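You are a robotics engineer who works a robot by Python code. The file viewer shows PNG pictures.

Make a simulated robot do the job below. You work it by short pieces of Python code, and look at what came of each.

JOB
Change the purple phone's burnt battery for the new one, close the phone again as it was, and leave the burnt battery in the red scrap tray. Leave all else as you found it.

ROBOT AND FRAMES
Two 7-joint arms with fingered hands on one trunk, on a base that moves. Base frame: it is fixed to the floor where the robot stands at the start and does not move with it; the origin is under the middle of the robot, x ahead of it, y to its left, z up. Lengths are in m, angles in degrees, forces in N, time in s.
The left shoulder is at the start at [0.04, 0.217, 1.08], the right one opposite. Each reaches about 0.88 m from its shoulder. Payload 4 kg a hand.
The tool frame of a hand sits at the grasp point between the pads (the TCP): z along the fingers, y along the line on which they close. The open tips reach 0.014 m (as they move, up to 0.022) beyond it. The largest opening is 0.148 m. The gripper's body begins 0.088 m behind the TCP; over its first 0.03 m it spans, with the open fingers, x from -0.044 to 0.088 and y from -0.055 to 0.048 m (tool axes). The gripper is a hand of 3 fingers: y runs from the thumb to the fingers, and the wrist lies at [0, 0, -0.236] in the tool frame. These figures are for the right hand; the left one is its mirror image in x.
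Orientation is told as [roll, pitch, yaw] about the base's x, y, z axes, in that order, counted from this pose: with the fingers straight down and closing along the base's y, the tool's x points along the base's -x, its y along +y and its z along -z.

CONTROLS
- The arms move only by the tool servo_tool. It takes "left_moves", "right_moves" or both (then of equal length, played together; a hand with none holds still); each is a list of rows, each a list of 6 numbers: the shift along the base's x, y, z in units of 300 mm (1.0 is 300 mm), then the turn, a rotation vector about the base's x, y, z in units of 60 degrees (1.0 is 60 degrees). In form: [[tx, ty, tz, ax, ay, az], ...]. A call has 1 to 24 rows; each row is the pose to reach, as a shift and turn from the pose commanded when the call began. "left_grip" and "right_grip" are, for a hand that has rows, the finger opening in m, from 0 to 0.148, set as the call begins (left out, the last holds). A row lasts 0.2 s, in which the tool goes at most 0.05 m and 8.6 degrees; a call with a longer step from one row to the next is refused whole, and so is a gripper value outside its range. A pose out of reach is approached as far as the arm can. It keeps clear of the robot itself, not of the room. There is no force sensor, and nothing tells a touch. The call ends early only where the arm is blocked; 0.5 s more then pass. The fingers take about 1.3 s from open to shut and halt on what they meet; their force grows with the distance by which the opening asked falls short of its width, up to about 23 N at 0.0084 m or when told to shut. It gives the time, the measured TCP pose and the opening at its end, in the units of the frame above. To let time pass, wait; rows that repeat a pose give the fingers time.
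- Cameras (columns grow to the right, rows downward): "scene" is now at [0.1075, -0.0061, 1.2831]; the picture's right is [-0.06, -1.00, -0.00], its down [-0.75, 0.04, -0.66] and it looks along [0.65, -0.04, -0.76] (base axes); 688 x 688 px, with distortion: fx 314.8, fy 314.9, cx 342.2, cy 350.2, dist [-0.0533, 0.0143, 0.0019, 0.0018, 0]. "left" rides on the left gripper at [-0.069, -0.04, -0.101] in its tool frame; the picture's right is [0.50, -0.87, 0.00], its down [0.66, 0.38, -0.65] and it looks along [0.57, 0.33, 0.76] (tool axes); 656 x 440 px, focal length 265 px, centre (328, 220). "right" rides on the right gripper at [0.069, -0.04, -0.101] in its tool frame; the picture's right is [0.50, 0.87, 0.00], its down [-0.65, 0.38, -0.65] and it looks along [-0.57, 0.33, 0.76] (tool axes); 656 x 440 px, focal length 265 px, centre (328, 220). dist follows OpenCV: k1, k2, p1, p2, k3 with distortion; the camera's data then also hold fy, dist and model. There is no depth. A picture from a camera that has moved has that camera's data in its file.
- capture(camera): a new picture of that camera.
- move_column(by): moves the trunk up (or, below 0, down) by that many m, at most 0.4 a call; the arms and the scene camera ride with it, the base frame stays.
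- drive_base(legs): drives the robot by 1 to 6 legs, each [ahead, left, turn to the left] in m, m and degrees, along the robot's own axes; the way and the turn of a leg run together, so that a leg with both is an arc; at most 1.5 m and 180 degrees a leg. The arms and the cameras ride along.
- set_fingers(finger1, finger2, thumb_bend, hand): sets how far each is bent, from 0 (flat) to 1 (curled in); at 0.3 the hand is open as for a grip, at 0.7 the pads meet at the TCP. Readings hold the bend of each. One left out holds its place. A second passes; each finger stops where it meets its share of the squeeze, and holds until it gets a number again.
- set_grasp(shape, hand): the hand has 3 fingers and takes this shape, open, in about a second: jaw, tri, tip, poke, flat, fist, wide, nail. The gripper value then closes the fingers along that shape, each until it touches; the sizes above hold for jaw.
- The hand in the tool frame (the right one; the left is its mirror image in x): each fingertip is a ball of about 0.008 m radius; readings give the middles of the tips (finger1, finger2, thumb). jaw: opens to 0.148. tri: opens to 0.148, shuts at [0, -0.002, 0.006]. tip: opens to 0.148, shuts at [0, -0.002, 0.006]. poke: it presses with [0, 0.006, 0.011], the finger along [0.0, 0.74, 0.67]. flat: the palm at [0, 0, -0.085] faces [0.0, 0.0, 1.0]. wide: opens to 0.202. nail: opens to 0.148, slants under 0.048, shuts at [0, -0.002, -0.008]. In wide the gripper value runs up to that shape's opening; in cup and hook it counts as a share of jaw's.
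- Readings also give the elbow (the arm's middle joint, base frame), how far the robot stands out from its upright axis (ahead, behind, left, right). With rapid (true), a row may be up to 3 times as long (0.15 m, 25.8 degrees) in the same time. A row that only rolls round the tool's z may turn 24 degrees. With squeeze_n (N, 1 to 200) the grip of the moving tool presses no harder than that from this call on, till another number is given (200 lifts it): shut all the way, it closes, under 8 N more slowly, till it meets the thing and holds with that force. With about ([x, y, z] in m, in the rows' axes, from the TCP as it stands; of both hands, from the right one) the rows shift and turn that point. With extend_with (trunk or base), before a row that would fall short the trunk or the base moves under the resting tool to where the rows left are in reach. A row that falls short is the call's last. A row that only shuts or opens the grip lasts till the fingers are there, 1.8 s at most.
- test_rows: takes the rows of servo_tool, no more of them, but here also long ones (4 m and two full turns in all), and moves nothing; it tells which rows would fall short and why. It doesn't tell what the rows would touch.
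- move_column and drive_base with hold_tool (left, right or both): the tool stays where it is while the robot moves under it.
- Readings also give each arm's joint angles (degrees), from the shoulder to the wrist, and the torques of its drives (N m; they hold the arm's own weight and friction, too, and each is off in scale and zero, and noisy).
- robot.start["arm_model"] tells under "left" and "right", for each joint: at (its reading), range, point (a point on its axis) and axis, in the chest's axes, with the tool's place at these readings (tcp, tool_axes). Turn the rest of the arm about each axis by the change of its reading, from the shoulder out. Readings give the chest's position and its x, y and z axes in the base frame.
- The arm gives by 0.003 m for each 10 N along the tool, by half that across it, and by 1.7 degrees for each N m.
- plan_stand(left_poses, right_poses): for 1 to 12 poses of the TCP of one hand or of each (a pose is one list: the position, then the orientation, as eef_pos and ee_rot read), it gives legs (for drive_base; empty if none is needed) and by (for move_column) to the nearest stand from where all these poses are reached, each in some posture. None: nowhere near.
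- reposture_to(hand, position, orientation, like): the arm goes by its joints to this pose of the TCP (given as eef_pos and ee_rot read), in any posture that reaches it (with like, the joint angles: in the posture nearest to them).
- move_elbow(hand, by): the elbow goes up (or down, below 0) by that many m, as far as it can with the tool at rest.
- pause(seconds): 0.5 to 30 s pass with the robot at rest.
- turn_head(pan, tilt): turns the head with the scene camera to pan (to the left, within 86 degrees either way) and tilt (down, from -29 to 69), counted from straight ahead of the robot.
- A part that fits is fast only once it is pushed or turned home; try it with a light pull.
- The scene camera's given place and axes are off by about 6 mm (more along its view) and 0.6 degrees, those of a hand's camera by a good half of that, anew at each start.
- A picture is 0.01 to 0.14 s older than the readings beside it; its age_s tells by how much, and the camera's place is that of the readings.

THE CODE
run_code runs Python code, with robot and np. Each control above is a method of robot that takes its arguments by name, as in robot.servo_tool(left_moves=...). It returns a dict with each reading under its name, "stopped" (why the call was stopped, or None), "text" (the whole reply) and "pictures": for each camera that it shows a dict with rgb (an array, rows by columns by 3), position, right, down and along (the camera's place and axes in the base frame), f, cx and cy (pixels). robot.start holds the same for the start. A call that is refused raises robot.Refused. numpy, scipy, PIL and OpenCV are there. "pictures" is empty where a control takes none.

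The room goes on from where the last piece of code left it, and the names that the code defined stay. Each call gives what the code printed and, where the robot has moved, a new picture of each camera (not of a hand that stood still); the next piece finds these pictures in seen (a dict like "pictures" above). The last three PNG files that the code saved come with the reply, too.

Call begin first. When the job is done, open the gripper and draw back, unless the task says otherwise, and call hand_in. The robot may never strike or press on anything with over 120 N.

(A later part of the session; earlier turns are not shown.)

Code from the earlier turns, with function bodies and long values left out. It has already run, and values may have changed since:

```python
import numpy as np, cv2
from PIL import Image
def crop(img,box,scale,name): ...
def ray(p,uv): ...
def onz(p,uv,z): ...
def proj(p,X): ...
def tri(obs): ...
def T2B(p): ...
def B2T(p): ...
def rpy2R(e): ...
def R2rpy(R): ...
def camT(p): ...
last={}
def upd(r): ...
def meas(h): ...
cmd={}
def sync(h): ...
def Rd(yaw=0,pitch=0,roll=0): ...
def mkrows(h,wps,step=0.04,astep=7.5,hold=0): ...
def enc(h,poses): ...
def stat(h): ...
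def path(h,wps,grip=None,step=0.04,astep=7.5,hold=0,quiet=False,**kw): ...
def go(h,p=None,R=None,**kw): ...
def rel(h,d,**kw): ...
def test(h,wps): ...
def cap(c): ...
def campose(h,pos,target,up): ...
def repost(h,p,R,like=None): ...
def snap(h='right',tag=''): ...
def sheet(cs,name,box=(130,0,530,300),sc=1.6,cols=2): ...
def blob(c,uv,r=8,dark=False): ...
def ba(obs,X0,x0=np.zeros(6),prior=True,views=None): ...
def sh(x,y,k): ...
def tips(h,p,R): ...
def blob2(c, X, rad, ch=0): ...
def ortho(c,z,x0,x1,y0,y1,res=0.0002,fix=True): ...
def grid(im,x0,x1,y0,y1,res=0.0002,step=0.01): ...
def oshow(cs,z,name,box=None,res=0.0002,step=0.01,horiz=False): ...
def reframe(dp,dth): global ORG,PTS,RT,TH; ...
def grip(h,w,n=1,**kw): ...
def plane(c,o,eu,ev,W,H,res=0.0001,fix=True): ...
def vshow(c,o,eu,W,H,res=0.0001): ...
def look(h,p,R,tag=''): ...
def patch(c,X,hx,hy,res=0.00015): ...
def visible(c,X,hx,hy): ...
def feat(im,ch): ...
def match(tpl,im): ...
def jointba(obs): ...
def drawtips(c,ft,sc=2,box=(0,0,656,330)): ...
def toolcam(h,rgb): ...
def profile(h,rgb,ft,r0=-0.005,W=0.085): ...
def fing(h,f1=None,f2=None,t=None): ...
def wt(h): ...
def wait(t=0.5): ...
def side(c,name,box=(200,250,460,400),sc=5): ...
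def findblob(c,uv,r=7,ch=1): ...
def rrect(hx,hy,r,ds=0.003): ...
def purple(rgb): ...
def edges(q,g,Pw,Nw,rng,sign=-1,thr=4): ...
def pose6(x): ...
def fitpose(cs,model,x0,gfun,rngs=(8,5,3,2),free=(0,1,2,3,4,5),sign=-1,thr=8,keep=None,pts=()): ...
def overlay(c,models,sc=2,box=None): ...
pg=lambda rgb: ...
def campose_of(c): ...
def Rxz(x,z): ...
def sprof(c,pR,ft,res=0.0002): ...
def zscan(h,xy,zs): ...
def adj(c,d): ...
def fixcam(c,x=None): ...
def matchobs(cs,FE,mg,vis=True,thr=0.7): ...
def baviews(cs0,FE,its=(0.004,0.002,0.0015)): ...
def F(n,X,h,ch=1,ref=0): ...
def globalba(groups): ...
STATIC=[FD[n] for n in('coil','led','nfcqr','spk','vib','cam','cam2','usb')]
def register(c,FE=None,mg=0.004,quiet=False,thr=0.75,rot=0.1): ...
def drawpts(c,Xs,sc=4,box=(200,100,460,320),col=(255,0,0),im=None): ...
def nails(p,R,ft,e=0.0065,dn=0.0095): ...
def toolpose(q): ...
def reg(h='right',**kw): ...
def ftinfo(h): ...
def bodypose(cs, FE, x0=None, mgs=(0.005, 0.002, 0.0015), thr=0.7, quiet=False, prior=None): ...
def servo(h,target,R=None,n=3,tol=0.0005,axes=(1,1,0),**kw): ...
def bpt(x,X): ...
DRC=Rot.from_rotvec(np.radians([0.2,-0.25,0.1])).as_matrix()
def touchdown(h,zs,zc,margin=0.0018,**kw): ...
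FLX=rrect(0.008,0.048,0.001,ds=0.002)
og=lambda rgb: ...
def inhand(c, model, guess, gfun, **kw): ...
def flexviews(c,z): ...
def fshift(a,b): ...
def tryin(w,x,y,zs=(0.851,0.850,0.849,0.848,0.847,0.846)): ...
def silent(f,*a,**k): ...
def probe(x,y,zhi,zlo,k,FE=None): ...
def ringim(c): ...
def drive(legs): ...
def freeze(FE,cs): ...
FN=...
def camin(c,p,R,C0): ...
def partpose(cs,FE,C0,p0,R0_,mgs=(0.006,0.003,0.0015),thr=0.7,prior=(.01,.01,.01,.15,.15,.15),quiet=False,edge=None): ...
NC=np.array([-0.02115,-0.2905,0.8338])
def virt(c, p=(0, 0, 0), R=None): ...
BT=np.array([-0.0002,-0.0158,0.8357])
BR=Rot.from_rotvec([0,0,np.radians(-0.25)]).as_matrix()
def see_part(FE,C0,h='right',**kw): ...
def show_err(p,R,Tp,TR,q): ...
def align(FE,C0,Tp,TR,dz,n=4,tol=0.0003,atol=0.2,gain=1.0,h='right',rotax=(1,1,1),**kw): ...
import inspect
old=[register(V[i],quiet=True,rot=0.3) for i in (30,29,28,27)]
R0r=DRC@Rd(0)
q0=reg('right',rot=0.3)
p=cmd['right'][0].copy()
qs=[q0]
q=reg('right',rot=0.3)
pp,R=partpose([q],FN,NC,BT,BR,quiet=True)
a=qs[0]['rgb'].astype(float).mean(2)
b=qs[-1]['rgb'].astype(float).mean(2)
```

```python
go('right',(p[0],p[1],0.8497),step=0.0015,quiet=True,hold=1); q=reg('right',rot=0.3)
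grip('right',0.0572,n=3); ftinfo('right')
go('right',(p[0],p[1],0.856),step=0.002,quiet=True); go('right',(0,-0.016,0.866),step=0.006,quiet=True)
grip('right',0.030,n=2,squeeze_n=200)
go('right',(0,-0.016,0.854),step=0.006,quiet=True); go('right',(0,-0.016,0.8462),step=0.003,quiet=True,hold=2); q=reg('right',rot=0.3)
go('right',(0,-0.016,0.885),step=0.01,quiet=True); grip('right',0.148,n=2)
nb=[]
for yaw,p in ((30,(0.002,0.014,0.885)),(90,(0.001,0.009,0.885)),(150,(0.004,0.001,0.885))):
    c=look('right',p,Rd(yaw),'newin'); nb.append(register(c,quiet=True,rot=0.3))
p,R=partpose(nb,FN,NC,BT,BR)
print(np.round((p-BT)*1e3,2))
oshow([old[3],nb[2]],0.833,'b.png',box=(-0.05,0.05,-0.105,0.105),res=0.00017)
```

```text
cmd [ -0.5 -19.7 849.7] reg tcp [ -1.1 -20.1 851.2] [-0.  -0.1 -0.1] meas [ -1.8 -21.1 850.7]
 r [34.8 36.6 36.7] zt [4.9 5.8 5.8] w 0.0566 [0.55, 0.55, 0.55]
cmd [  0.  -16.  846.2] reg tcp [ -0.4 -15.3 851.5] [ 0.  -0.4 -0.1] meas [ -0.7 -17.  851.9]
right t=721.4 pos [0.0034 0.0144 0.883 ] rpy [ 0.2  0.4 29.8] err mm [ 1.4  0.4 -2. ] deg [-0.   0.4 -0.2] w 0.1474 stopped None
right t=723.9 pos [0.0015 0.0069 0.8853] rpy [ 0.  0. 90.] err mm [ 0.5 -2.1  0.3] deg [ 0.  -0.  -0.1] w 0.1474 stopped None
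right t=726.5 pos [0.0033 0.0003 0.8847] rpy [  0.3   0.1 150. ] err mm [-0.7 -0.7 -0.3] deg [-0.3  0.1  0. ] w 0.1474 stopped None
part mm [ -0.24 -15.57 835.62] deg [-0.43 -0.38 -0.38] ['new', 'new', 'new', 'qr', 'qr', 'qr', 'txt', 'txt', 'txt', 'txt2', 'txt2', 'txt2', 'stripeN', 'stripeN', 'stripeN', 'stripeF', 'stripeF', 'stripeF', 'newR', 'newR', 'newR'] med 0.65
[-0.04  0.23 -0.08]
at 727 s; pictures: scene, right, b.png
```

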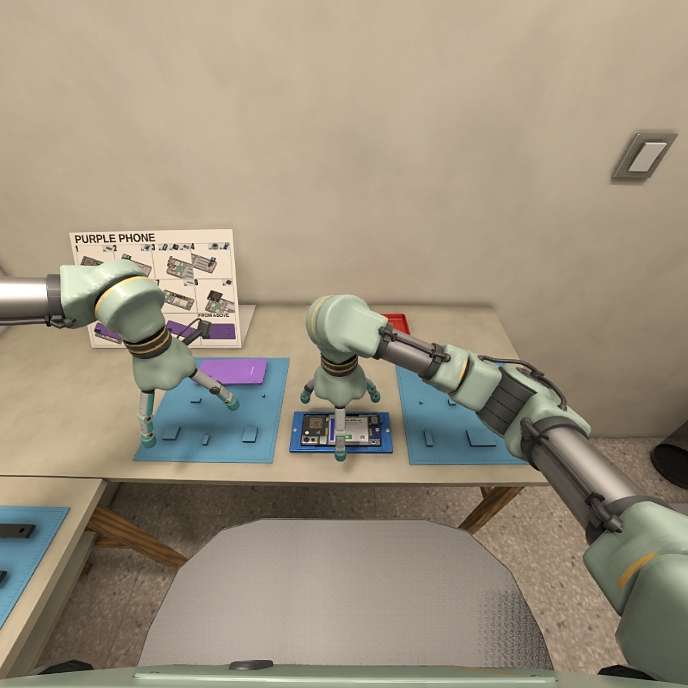

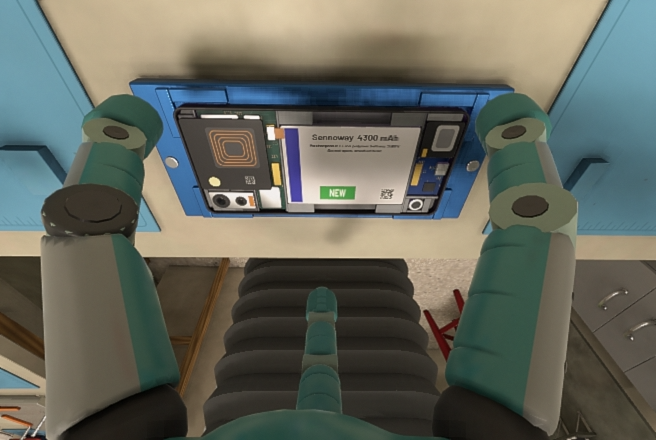

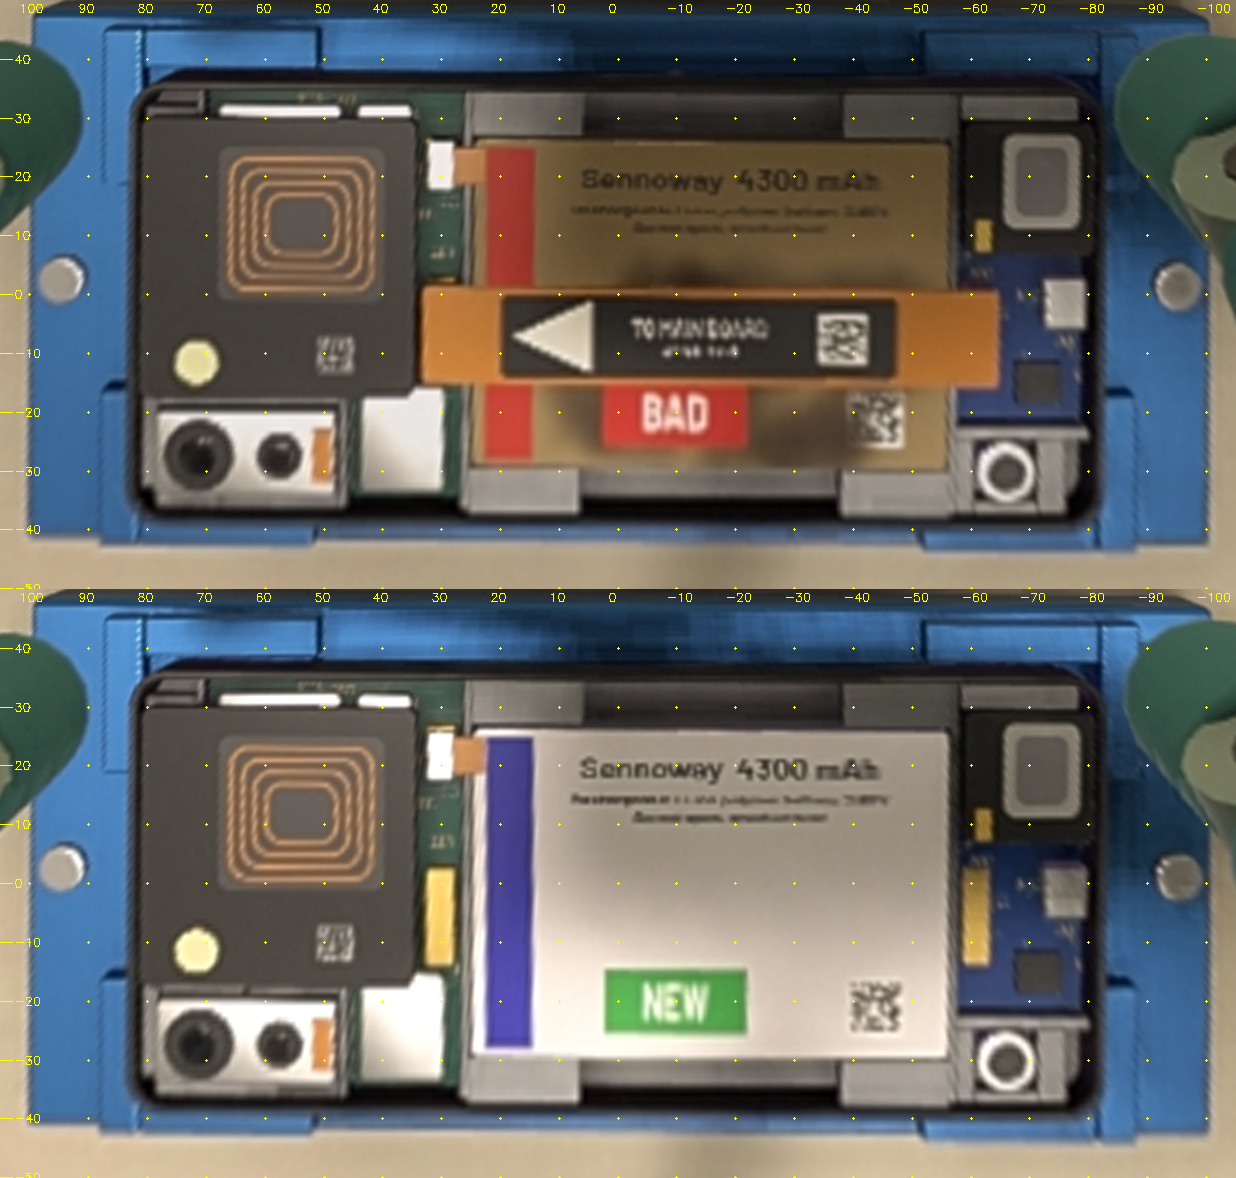

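```python
go('right',(0.03,-0.15,0.93),Rd(120),quiet=True)
fv=[]
for yaw,p in ((150,(0.057,-0.36,0.875)),(60,(0.057,-0.36,0.875)),(-20,(0.057,-0.36,0.875))):
    fv.append(look('right',p,Rd(yaw),'flexup'))
oshow(fv,0.8222,'a.png',box=(-0.01,0.125,-0.395,-0.335),res=0.00015,horiz=True)
crop(fv[1]['rgb'],(0,0,656,440),2,'b.png')
```

```text
right t=730.4 pos [ 0.0592 -0.3602  0.876 ] rpy [  0.1  -0.2 150. ] err mm [ 2.2 -0.2  1. ] deg [0.  0.2 0.1] w 0.1474 stopped None
right t=734.4 pos [ 0.0571 -0.3602  0.8752] rpy [ 0.2  0.  60.4] err mm [ 0.1 -0.2  0.2] deg [0.1 0.2 0.4] w 0.1474 stopped None
right t=737.6 pos [ 0.0576 -0.3616  0.8739] rpy [  0.3   0.3 -20.2] err mm [ 0.6 -1.6 -1.1] deg [ 0.4  0.2 -0.2] w 0.1474 stopped None
at 738 s; pictures: scene, right, a.png, b.png
```

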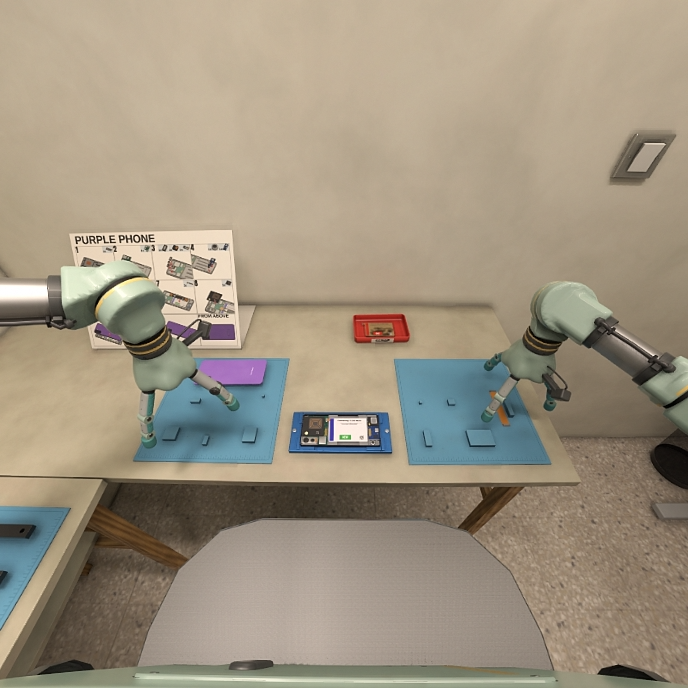

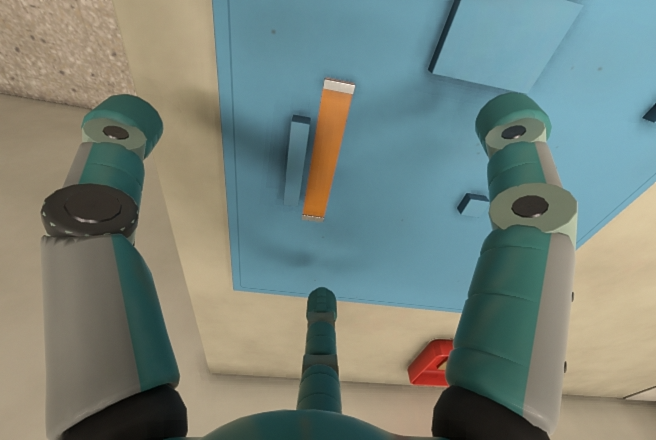

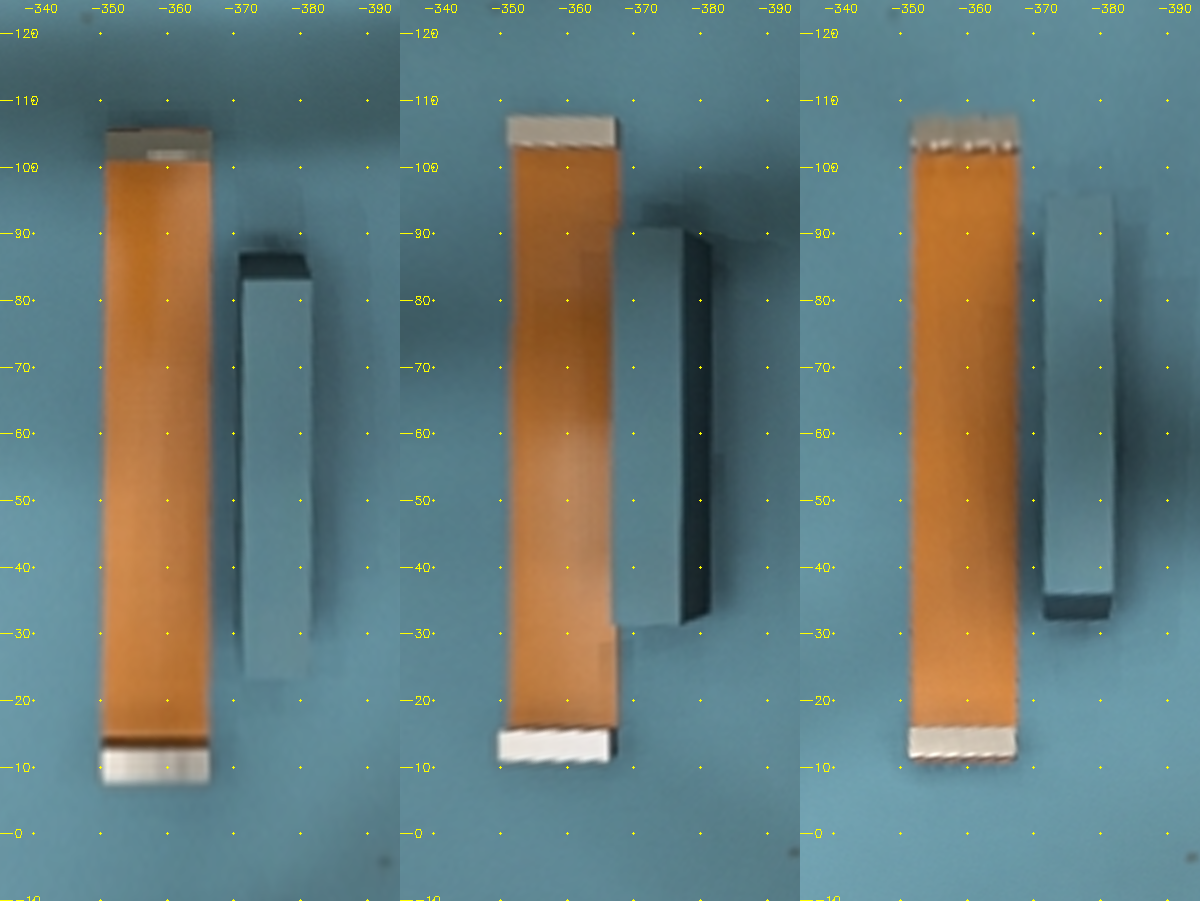

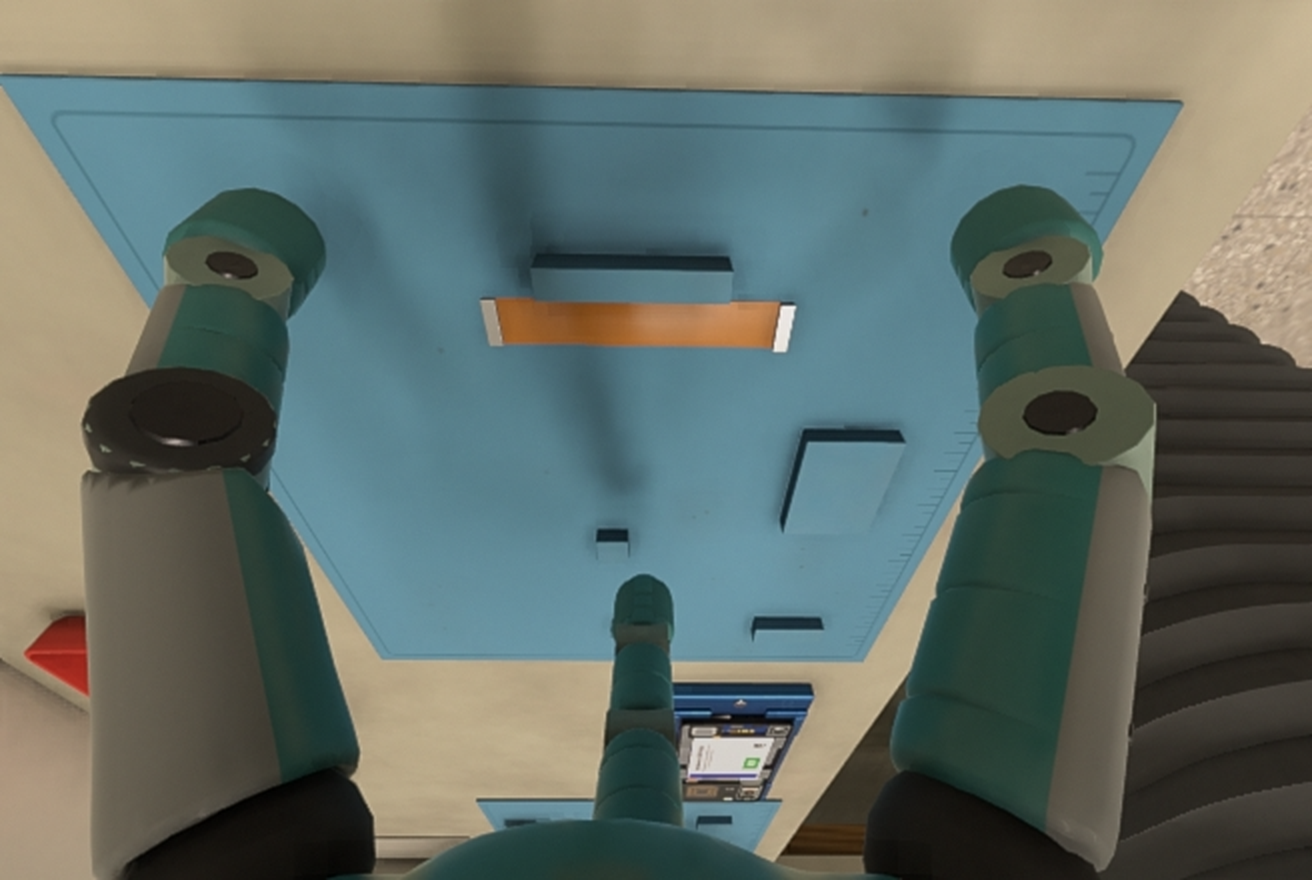

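```python
R180=DRC@Rd(180)
go('right',(0.0585,-0.3755,0.885),Rd(-20),quiet=True)
upd(robot.set_grasp(shape='nail',hand='right'))
grip('right',0.046,n=2,squeeze_n=200)
go('right',(0.0585,-0.3755,0.875),Rd(80),quiet=True)
go('right',(0.0585,-0.3755,0.86),R180,quiet=True)
go('right',(0.0585,-0.3755,0.84),R180,hold=2); ftinfo('right')
c=snap('right','flip'); crop(c['rgb'],(100,0,556,330),3,'a.png')
print(last['right_fingertips'])
print(FLX[0].min(0),FLX[0].max(0),len(FLX[0]))
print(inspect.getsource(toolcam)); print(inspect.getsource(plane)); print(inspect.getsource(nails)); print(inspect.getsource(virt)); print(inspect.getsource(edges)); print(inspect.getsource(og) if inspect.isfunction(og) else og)
```

```text
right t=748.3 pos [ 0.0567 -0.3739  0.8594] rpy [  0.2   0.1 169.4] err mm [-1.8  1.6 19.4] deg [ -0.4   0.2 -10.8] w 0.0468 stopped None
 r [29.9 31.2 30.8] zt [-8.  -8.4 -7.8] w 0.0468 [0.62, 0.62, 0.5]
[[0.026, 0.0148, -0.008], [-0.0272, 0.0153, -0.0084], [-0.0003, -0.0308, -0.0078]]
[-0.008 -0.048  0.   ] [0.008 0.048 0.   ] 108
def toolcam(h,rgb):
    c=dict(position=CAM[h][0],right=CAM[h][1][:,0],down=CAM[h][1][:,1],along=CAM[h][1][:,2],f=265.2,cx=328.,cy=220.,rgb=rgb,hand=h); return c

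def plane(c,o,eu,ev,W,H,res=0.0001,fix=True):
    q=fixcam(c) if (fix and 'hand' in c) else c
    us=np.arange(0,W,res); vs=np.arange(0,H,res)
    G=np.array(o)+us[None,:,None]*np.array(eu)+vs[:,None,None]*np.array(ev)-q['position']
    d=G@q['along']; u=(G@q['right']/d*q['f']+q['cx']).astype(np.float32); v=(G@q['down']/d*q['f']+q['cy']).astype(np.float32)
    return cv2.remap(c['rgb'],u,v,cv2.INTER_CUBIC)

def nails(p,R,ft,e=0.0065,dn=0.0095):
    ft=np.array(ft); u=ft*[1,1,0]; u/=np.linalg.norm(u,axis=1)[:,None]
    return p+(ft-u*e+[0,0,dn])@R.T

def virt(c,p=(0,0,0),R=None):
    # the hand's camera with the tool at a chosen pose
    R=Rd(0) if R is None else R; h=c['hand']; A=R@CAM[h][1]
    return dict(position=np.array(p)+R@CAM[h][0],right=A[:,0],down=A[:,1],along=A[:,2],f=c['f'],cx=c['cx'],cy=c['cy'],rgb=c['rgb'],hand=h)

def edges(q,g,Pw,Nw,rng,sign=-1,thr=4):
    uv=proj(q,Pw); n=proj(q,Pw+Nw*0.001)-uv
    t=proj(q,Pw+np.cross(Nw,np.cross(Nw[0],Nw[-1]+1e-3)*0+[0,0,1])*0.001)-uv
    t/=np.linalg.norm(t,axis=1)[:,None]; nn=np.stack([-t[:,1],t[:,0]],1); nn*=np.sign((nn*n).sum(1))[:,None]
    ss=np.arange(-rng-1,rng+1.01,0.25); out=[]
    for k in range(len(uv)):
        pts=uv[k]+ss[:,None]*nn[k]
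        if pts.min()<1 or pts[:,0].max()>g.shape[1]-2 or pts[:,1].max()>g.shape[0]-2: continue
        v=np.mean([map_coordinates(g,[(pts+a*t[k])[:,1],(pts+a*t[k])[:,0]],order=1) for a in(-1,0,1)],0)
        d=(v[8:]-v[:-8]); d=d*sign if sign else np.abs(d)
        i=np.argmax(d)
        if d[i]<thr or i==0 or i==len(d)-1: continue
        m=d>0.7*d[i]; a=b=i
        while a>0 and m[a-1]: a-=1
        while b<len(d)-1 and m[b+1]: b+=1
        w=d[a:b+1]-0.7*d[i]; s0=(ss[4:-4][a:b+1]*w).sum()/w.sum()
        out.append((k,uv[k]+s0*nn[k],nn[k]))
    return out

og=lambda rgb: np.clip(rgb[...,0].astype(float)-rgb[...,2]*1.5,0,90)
at 748 s; pictures: scene, right, a.png
```

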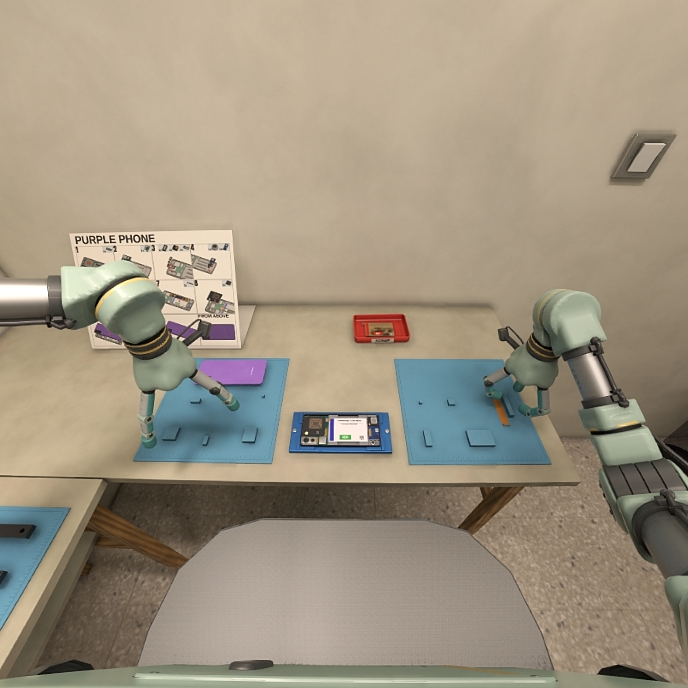

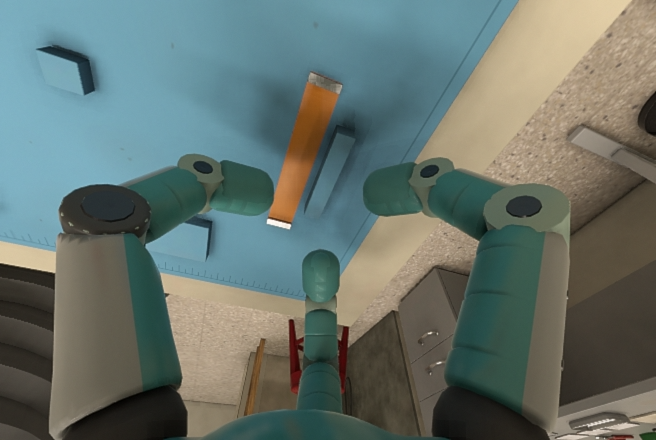

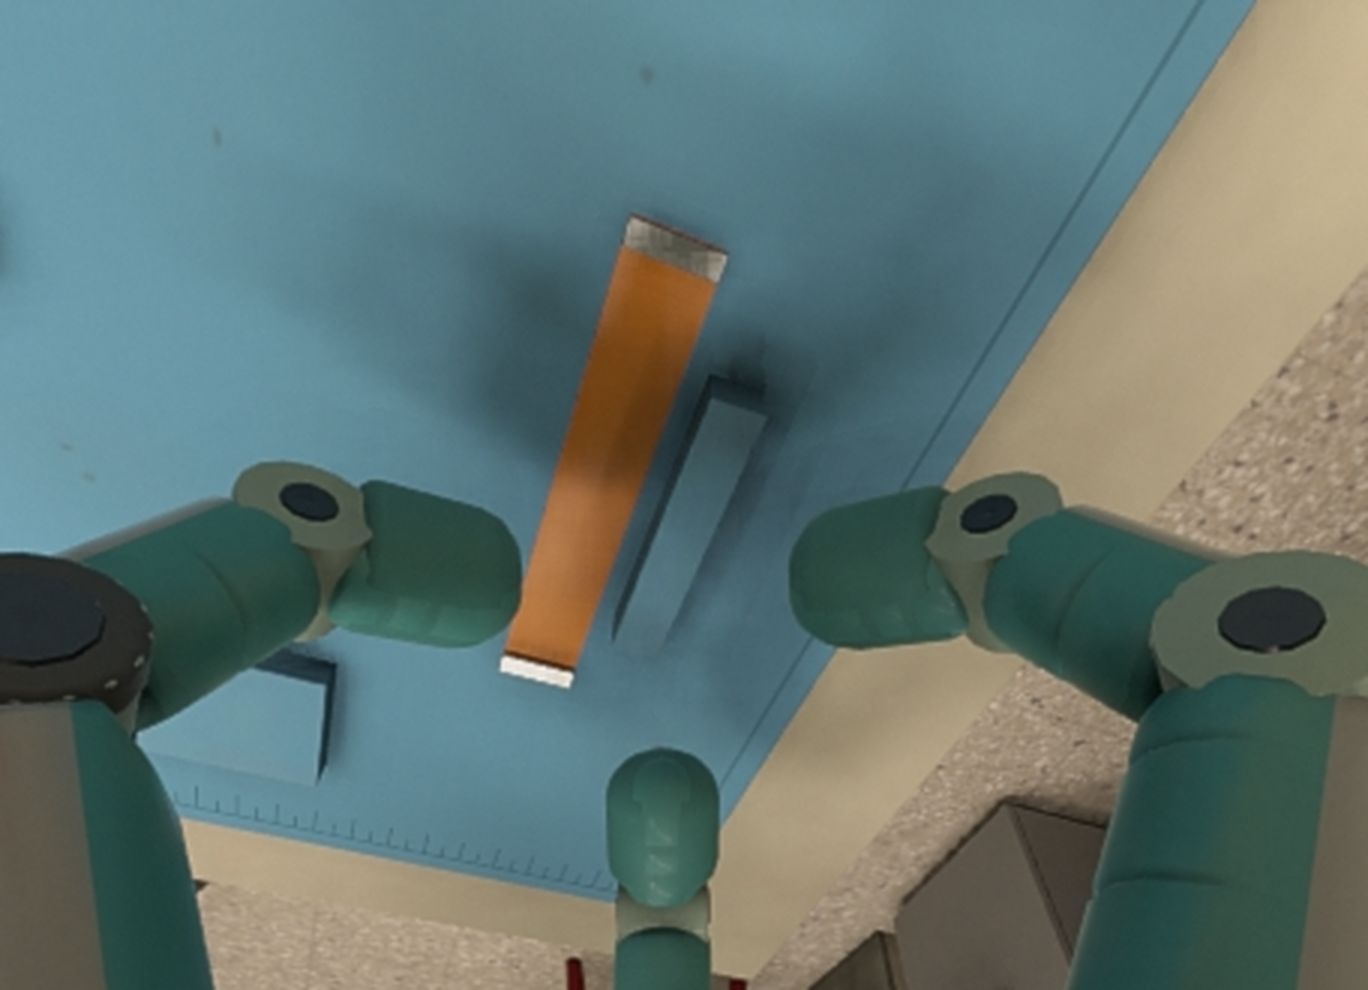

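```python
print({k:v for k,v in last.items() if k not in('pictures',)})
sync('right')
test('right',[((0.0585,-0.3755,0.86),R180),((0.0585,-0.3755,0.822),R180),((0.0585,-0.40,0.84),R180)])
```

```text
{'stopped': None, 'text': 'taken', 'time': 748.3, 'left_eef_pos': [0.8274, 0.1314, 0.9465], 'left_ee_rot': [-0.1, 0.0, -21.6], 'left_grip_width': 0.1479, 'left_shape': 'jaw', 'left_bend': [0.3, 0.29, 0.3], 'left_fingertips': [[-0.0714, 0.0413, 0.0059], [0.0709, 0.0412, 0.0057], [0.0003, -0.0819, 0.0058]], 'left_joint angles': [111.6, 52.3, -124.4, 115.5, -108.5, 81.8, -54.3], 'left_joint torques': [9.66, -4.48, 7.23, -1.58, 0.07, -0.12, -0.02], 'left_elbow': [0.7514, 0.3851, 1.2815], 'right_eef_pos': [0.6516, -0.4997, 0.8594], 'right_ee_rot': [0.2, 0.1, 147.6], 'right_grip_width': 0.0468, 'right_shape': 'nail', 'right_bend': [0.62, 0.62, 0.5], 'right_fingertips': [[0.026, 0.0148, -0.008], [-0.0272, 0.0153, -0.0084], [-0.0003, -0.0308, -0.0078]], 'right_joint angles': [39.4, 33.4, -16.5, 88.3, 114.2, -162.2, -173.1], 'right_joint torques': [20.77, 6.9, 2.18, 4.57, -0.16, 0.06, 0.1], 'right_elbow': [0.3989, -0.4426, 0.9871], 'trunk travel left (down, up)': [-0.378, 0.128], 'robot x, y, heading': [0.3119, 0.0379, -22.2], 'stands out': [0.618, 0.276, 0.568, 0.484], 'chest position': [0.3176, 0.0335, 1.2076], 'chest axes': [[0.925, -0.38, -0.0043], [0.38, 0.925, -0.0001], [0.004, -0.0016, 1.0]], 'head pan, tilt': [0.1, 45.0], "left joints allow a turn about the tool's z of": [120.0, -260.0], 'taken': '', "right joints allow a turn about the tool's z of": [360.0, 0.0], 'right hand out of reach, approached as far as the arm can': 'row 1 (row 1: joint 6, 7 at its end (1 is at the shoulder); short by 0.019 m and 0.0 degrees)'}
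right hand would fall short: row 1, 2, 3 (row 1: joint 6, 7 at its end (1 is at the shoulder); short by 0.003 m and 10.0 degrees; another posture of the arm reaches the last pose; with extend_with the robot looks for a place from which the rows are in reach)
right fingertips at the last pose, as now bent (base frame): [[0.663, -0.549, 0.848], [0.614, -0.529, 0.848], [0.656, -0.497, 0.849]]
at 748 s; pictures: scene
```

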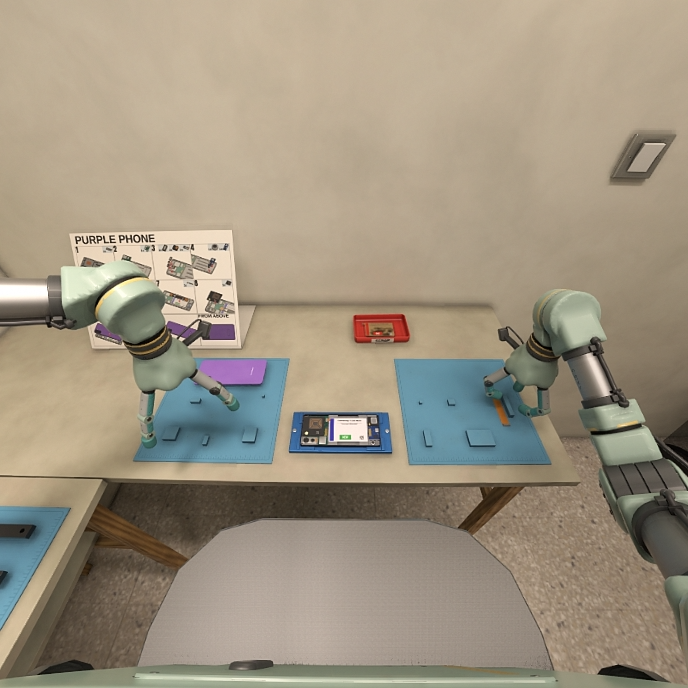

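```python
go('right',(0.058,-0.37,0.90),Rd(160),quiet=True)
go('right',(0.03,-0.16,0.94),Rd(120))
drive([[0,-0.2,0]])
stat('right'); stat('left')
test('right',[((0.0585,-0.3755,0.90),Rd(150)),((0.0585,-0.3755,0.86),R180),((0.0585,-0.3755,0.822),R180),((0.0585,-0.40,0.84),R180)])
print(last['right_joint angles'],last['left_joint angles'])
```

```text
right t=750.9 pos [ 0.0302 -0.1636  0.9413] rpy [ -0.2   0.  119.6] err mm [ 0.2 -3.6  1.3] deg [ 0.1 -0.2 -0.3] w 0.0468 stopped None
None [-0.4591 -0.1997  0.    ] 0.05000000000000071
right t=753.6 pos [ 0.0288 -0.3574  0.941 ] rpy [ -0.2  -0.2 120.2] err mm [0. 0. 0.] deg [0. 0. 0.] w 0.0468 stopped None
left t=753.6 pos [-0.0177  0.0832  0.9471] rpy [-0.2  0.1  0.5] err mm [0. 0. 0.] deg [0. 0. 0.] w 0.1479 stopped None
every row is in reach
right fingertips at the last pose, as now bent (base frame): [[0.662, -0.549, 0.848], [0.613, -0.53, 0.848], [0.655, -0.497, 0.849]]
[70.8, 33.1, -67.0, 104.6, 125.9, -133.0, -94.9] [111.8, 52.3, -124.4, 115.6, -108.5, 81.9, -54.4]
at 754 s; pictures: scene, right, left
```

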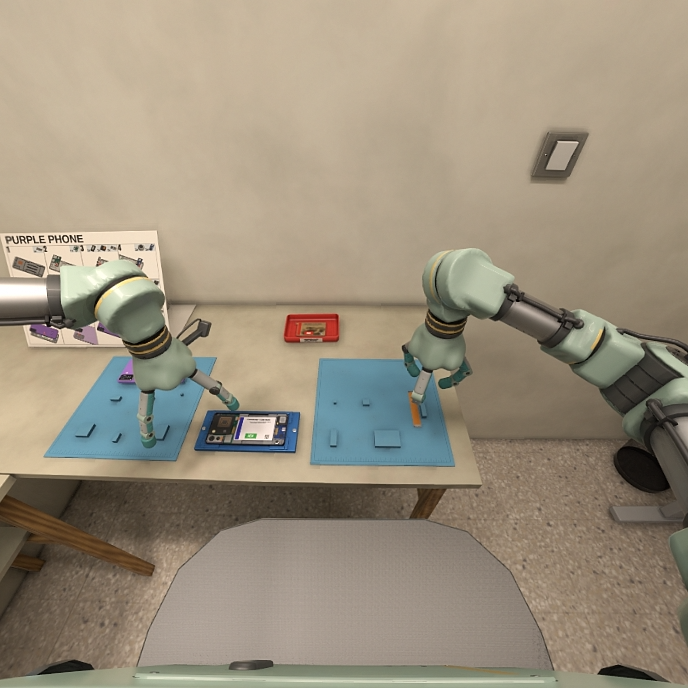

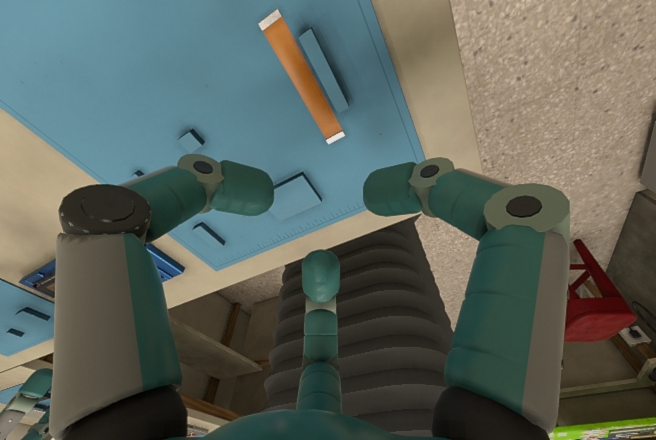

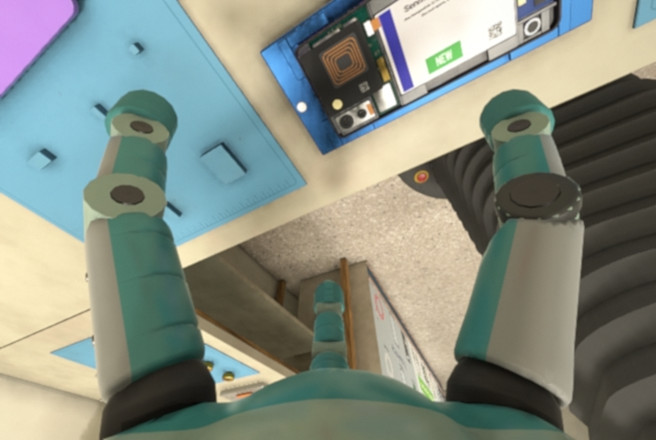

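```python
go('right',(0.0585,-0.3755,0.90),Rd(150),quiet=True)
go('right',(0.0585,-0.3755,0.86),R180,quiet=True)
go('right',(0.0585,-0.3755,0.84),R180,hold=2); ftinfo('right')
print(last['right_joint angles'])
c=snap('right','flip')
def boxe(x0,x1,y0,y1,z0,z1):
    P=[(x,y,z) for x in(x0,x1) for y in(y0,y1) for z in(z0,z1)]
    return [(np.array(a),np.array(b)) for i,a in enumerate(P) for b in P[i+1:] if sum(u!=v for u,v in zip(a,b))==1]
def drawl(c,segs,name,box=(200,20,460,280),sc=5,pts=()):
    q=fixcam(c) if not c.get('fixed') else c
    im=cv2.resize(c['rgb'],None,fx=sc,fy=sc,interpolation=cv2.INTER_CUBIC)
    T=lambda uv:tuple(int(round((a+.5)*sc-.5)) for a in uv)
    for a,b in segs:
        for uv in proj(q,np.linspace(a,b,max(2,int(np.linalg.norm(a-b)/0.003)))): cv2.circle(im,T(uv),1,(255,255,0),-1)
    for P in pts: cv2.circle(im,T(proj(q,np.array([P]))[0]),3,(255,0,0),-1)
    im=im[box[1]*sc:box[3]*sc,box[0]*sc:box[2]*sc]
    if name: Image.fromarray(im).save(name)
    return im
vc=virt(c,*cmd['right'])
drawl(vc,boxe(0.032,0.088,-0.381,-0.371,0.8217,0.8315)+boxe(0.0105,0.106,-0.367,-0.351,0.8217,0.8222),'a.png',pts=nails(*cmd['right'],last['right_fingertips'],0.0054,0.0093))
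```

```text
right t=757.4 pos [ 0.0594 -0.3758  0.8398] rpy [  -0.3    0.  -179.8] err mm [ 0.9 -0.3 -0.2] deg [0.1 0.3 0.2] w 0.0468 stopped None
 r [29.9 31.2 30.8] zt [-8.  -8.4 -7.8] w 0.0468 [0.62, 0.62, 0.5]
[47.7, 24.2, -43.9, 92.9, 107.8, -145.0, -167.9]
at 757 s; pictures: scene, right, a.png
```

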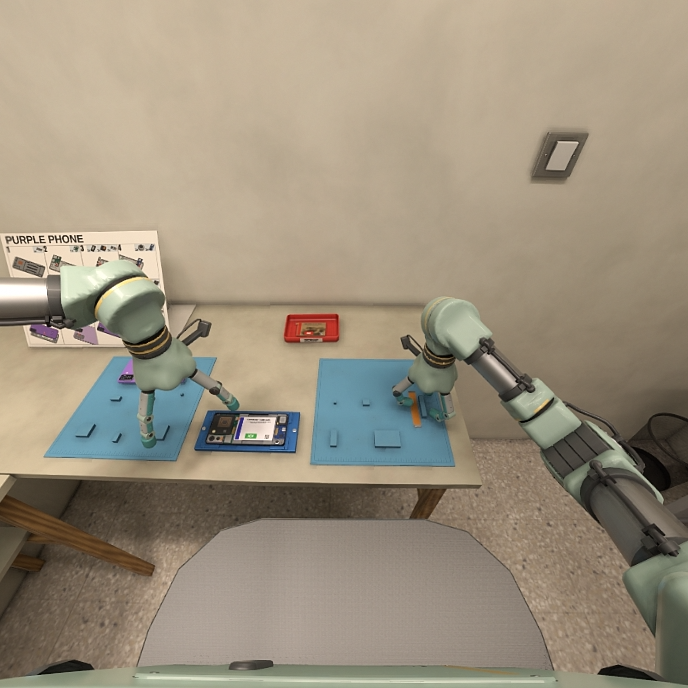

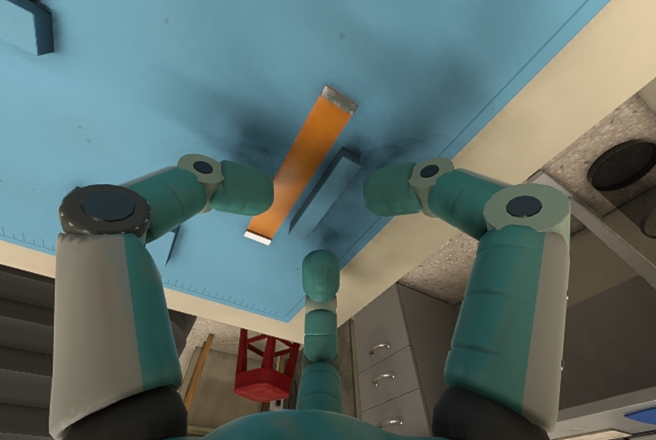

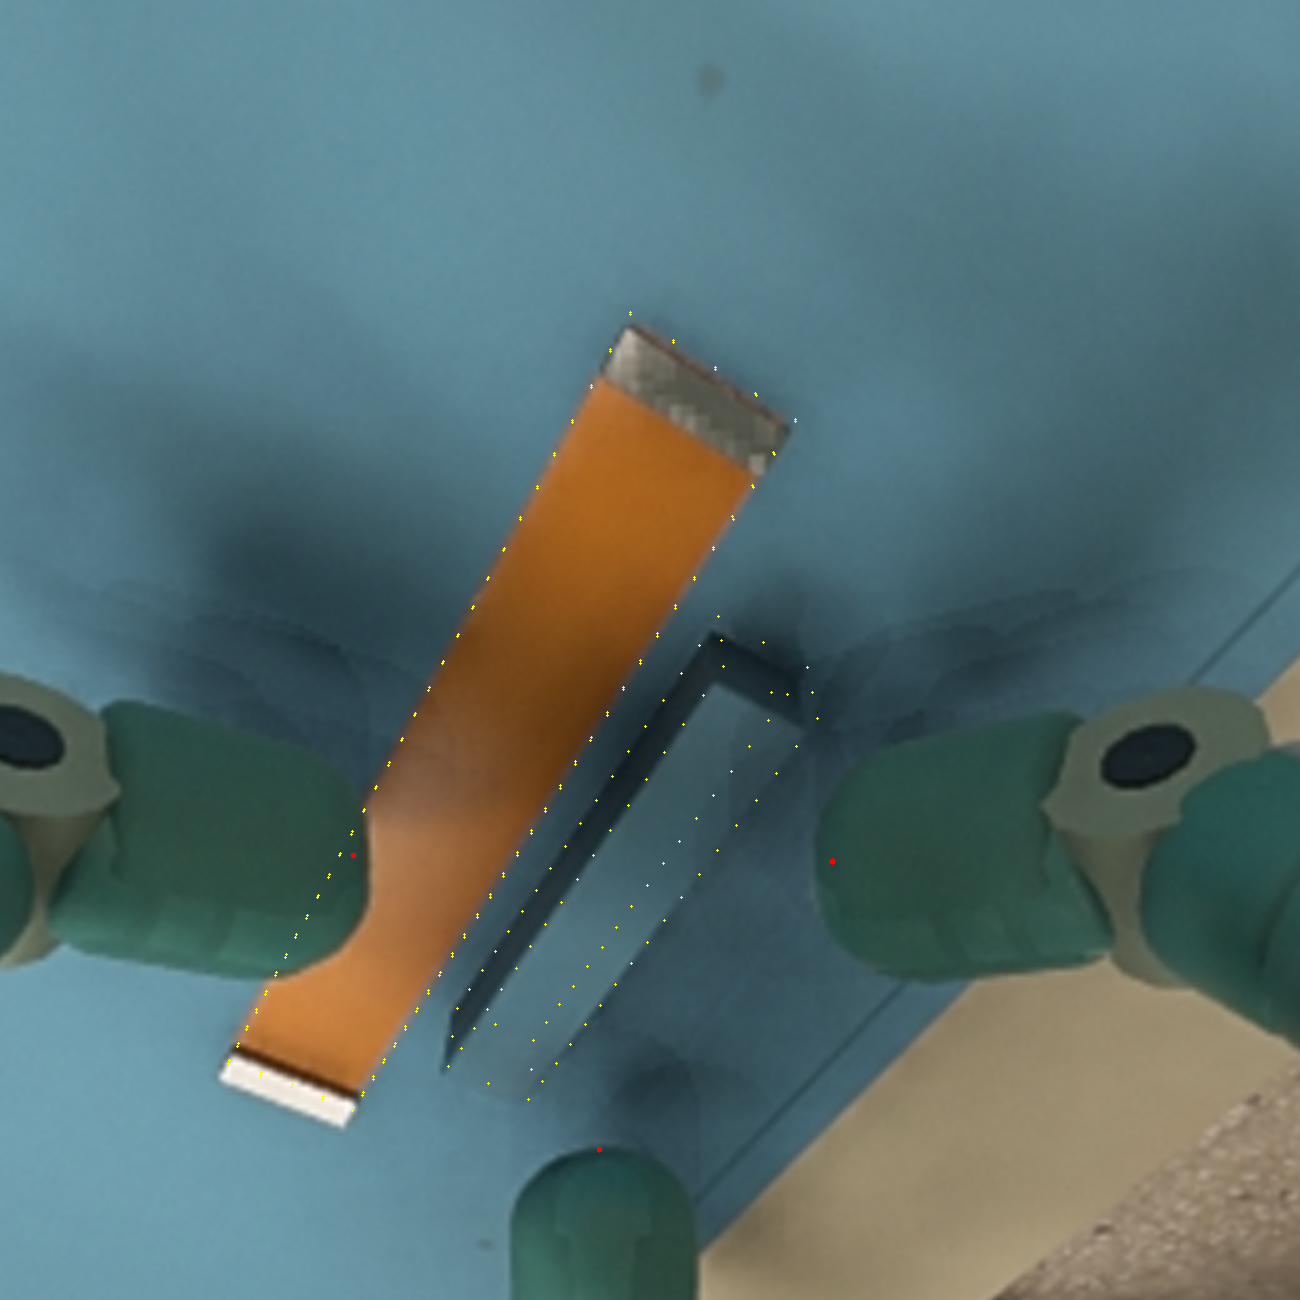

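```python
upd(robot.move_elbow(hand='right',by=0.08)); print(last['right_joint angles']); stat('right')
grip('right',0.0475,n=2); ftinfo('right')
go('right',(0.0585,-0.3748,0.834),R180,hold=1,step=0.005)
def fl(name='a.png',fy=-0.367,phi=0,sc=5):
    c=snap('right','flip'); vc=virt(c,*cmd['right'])
    e=np.array([0,0.016*np.cos(np.radians(phi)),0.016*np.sin(np.radians(phi))]); a=np.array([0.0098,fy,0.8219]); b=np.array([0.1053,fy,0.8219])
    return drawl(vc,boxe(0.0312,0.0870,-0.381,-0.371,0.8217,0.8315)+[(a,b),(a+e,b+e),(a,a+e),(b,b+e)],name,sc=sc,pts=nails(*cmd['right'],last['right_fingertips'],0.0054,0.0093))
fl('a.png')
go('right',(0.0585,-0.3748,0.828),R180,hold=1,step=0.003); ftinfo('right'); print(last['right_joint angles'])
fl('b.png');
```

```text
[52.8, 28.1, -53.6, 93.0, 106.2, -133.1, -171.7]
right t=758.2 pos [ 0.0597 -0.3757  0.8399] rpy [  -0.2    0.1 -179.7] err mm [ 1.2 -0.2 -0.1] deg [-0.   0.2  0.2] w 0.0468 stopped None
 r [31.2 31.9 31.7] zt [-8.1 -8.  -7.8] w 0.0488 [0.61, 0.61, 0.49]
right t=759.6 pos [ 0.0589 -0.3755  0.8343] rpy [  -0.4    0.1 -179.8] err mm [ 0.4 -0.7  0.3] deg [0.2 0.2 0.1] w 0.0488 stopped None
right t=760.3 pos [ 0.0595 -0.3755  0.8267] rpy [  -0.4    0.1 -179.8] err mm [ 1.  -0.7 -1.3] deg [0.2 0.2 0.1] w 0.0488 stopped None
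 r [31.2 32.7 31.7] zt [-8.1 -8.  -7.8] w 0.0488 [0.61, 0.61, 0.49]
[48.8, 25.8, -48.4, 92.1, 104.1, -137.1, -172.1]
at 760 s; pictures: scene, right, a.png, b.png
```

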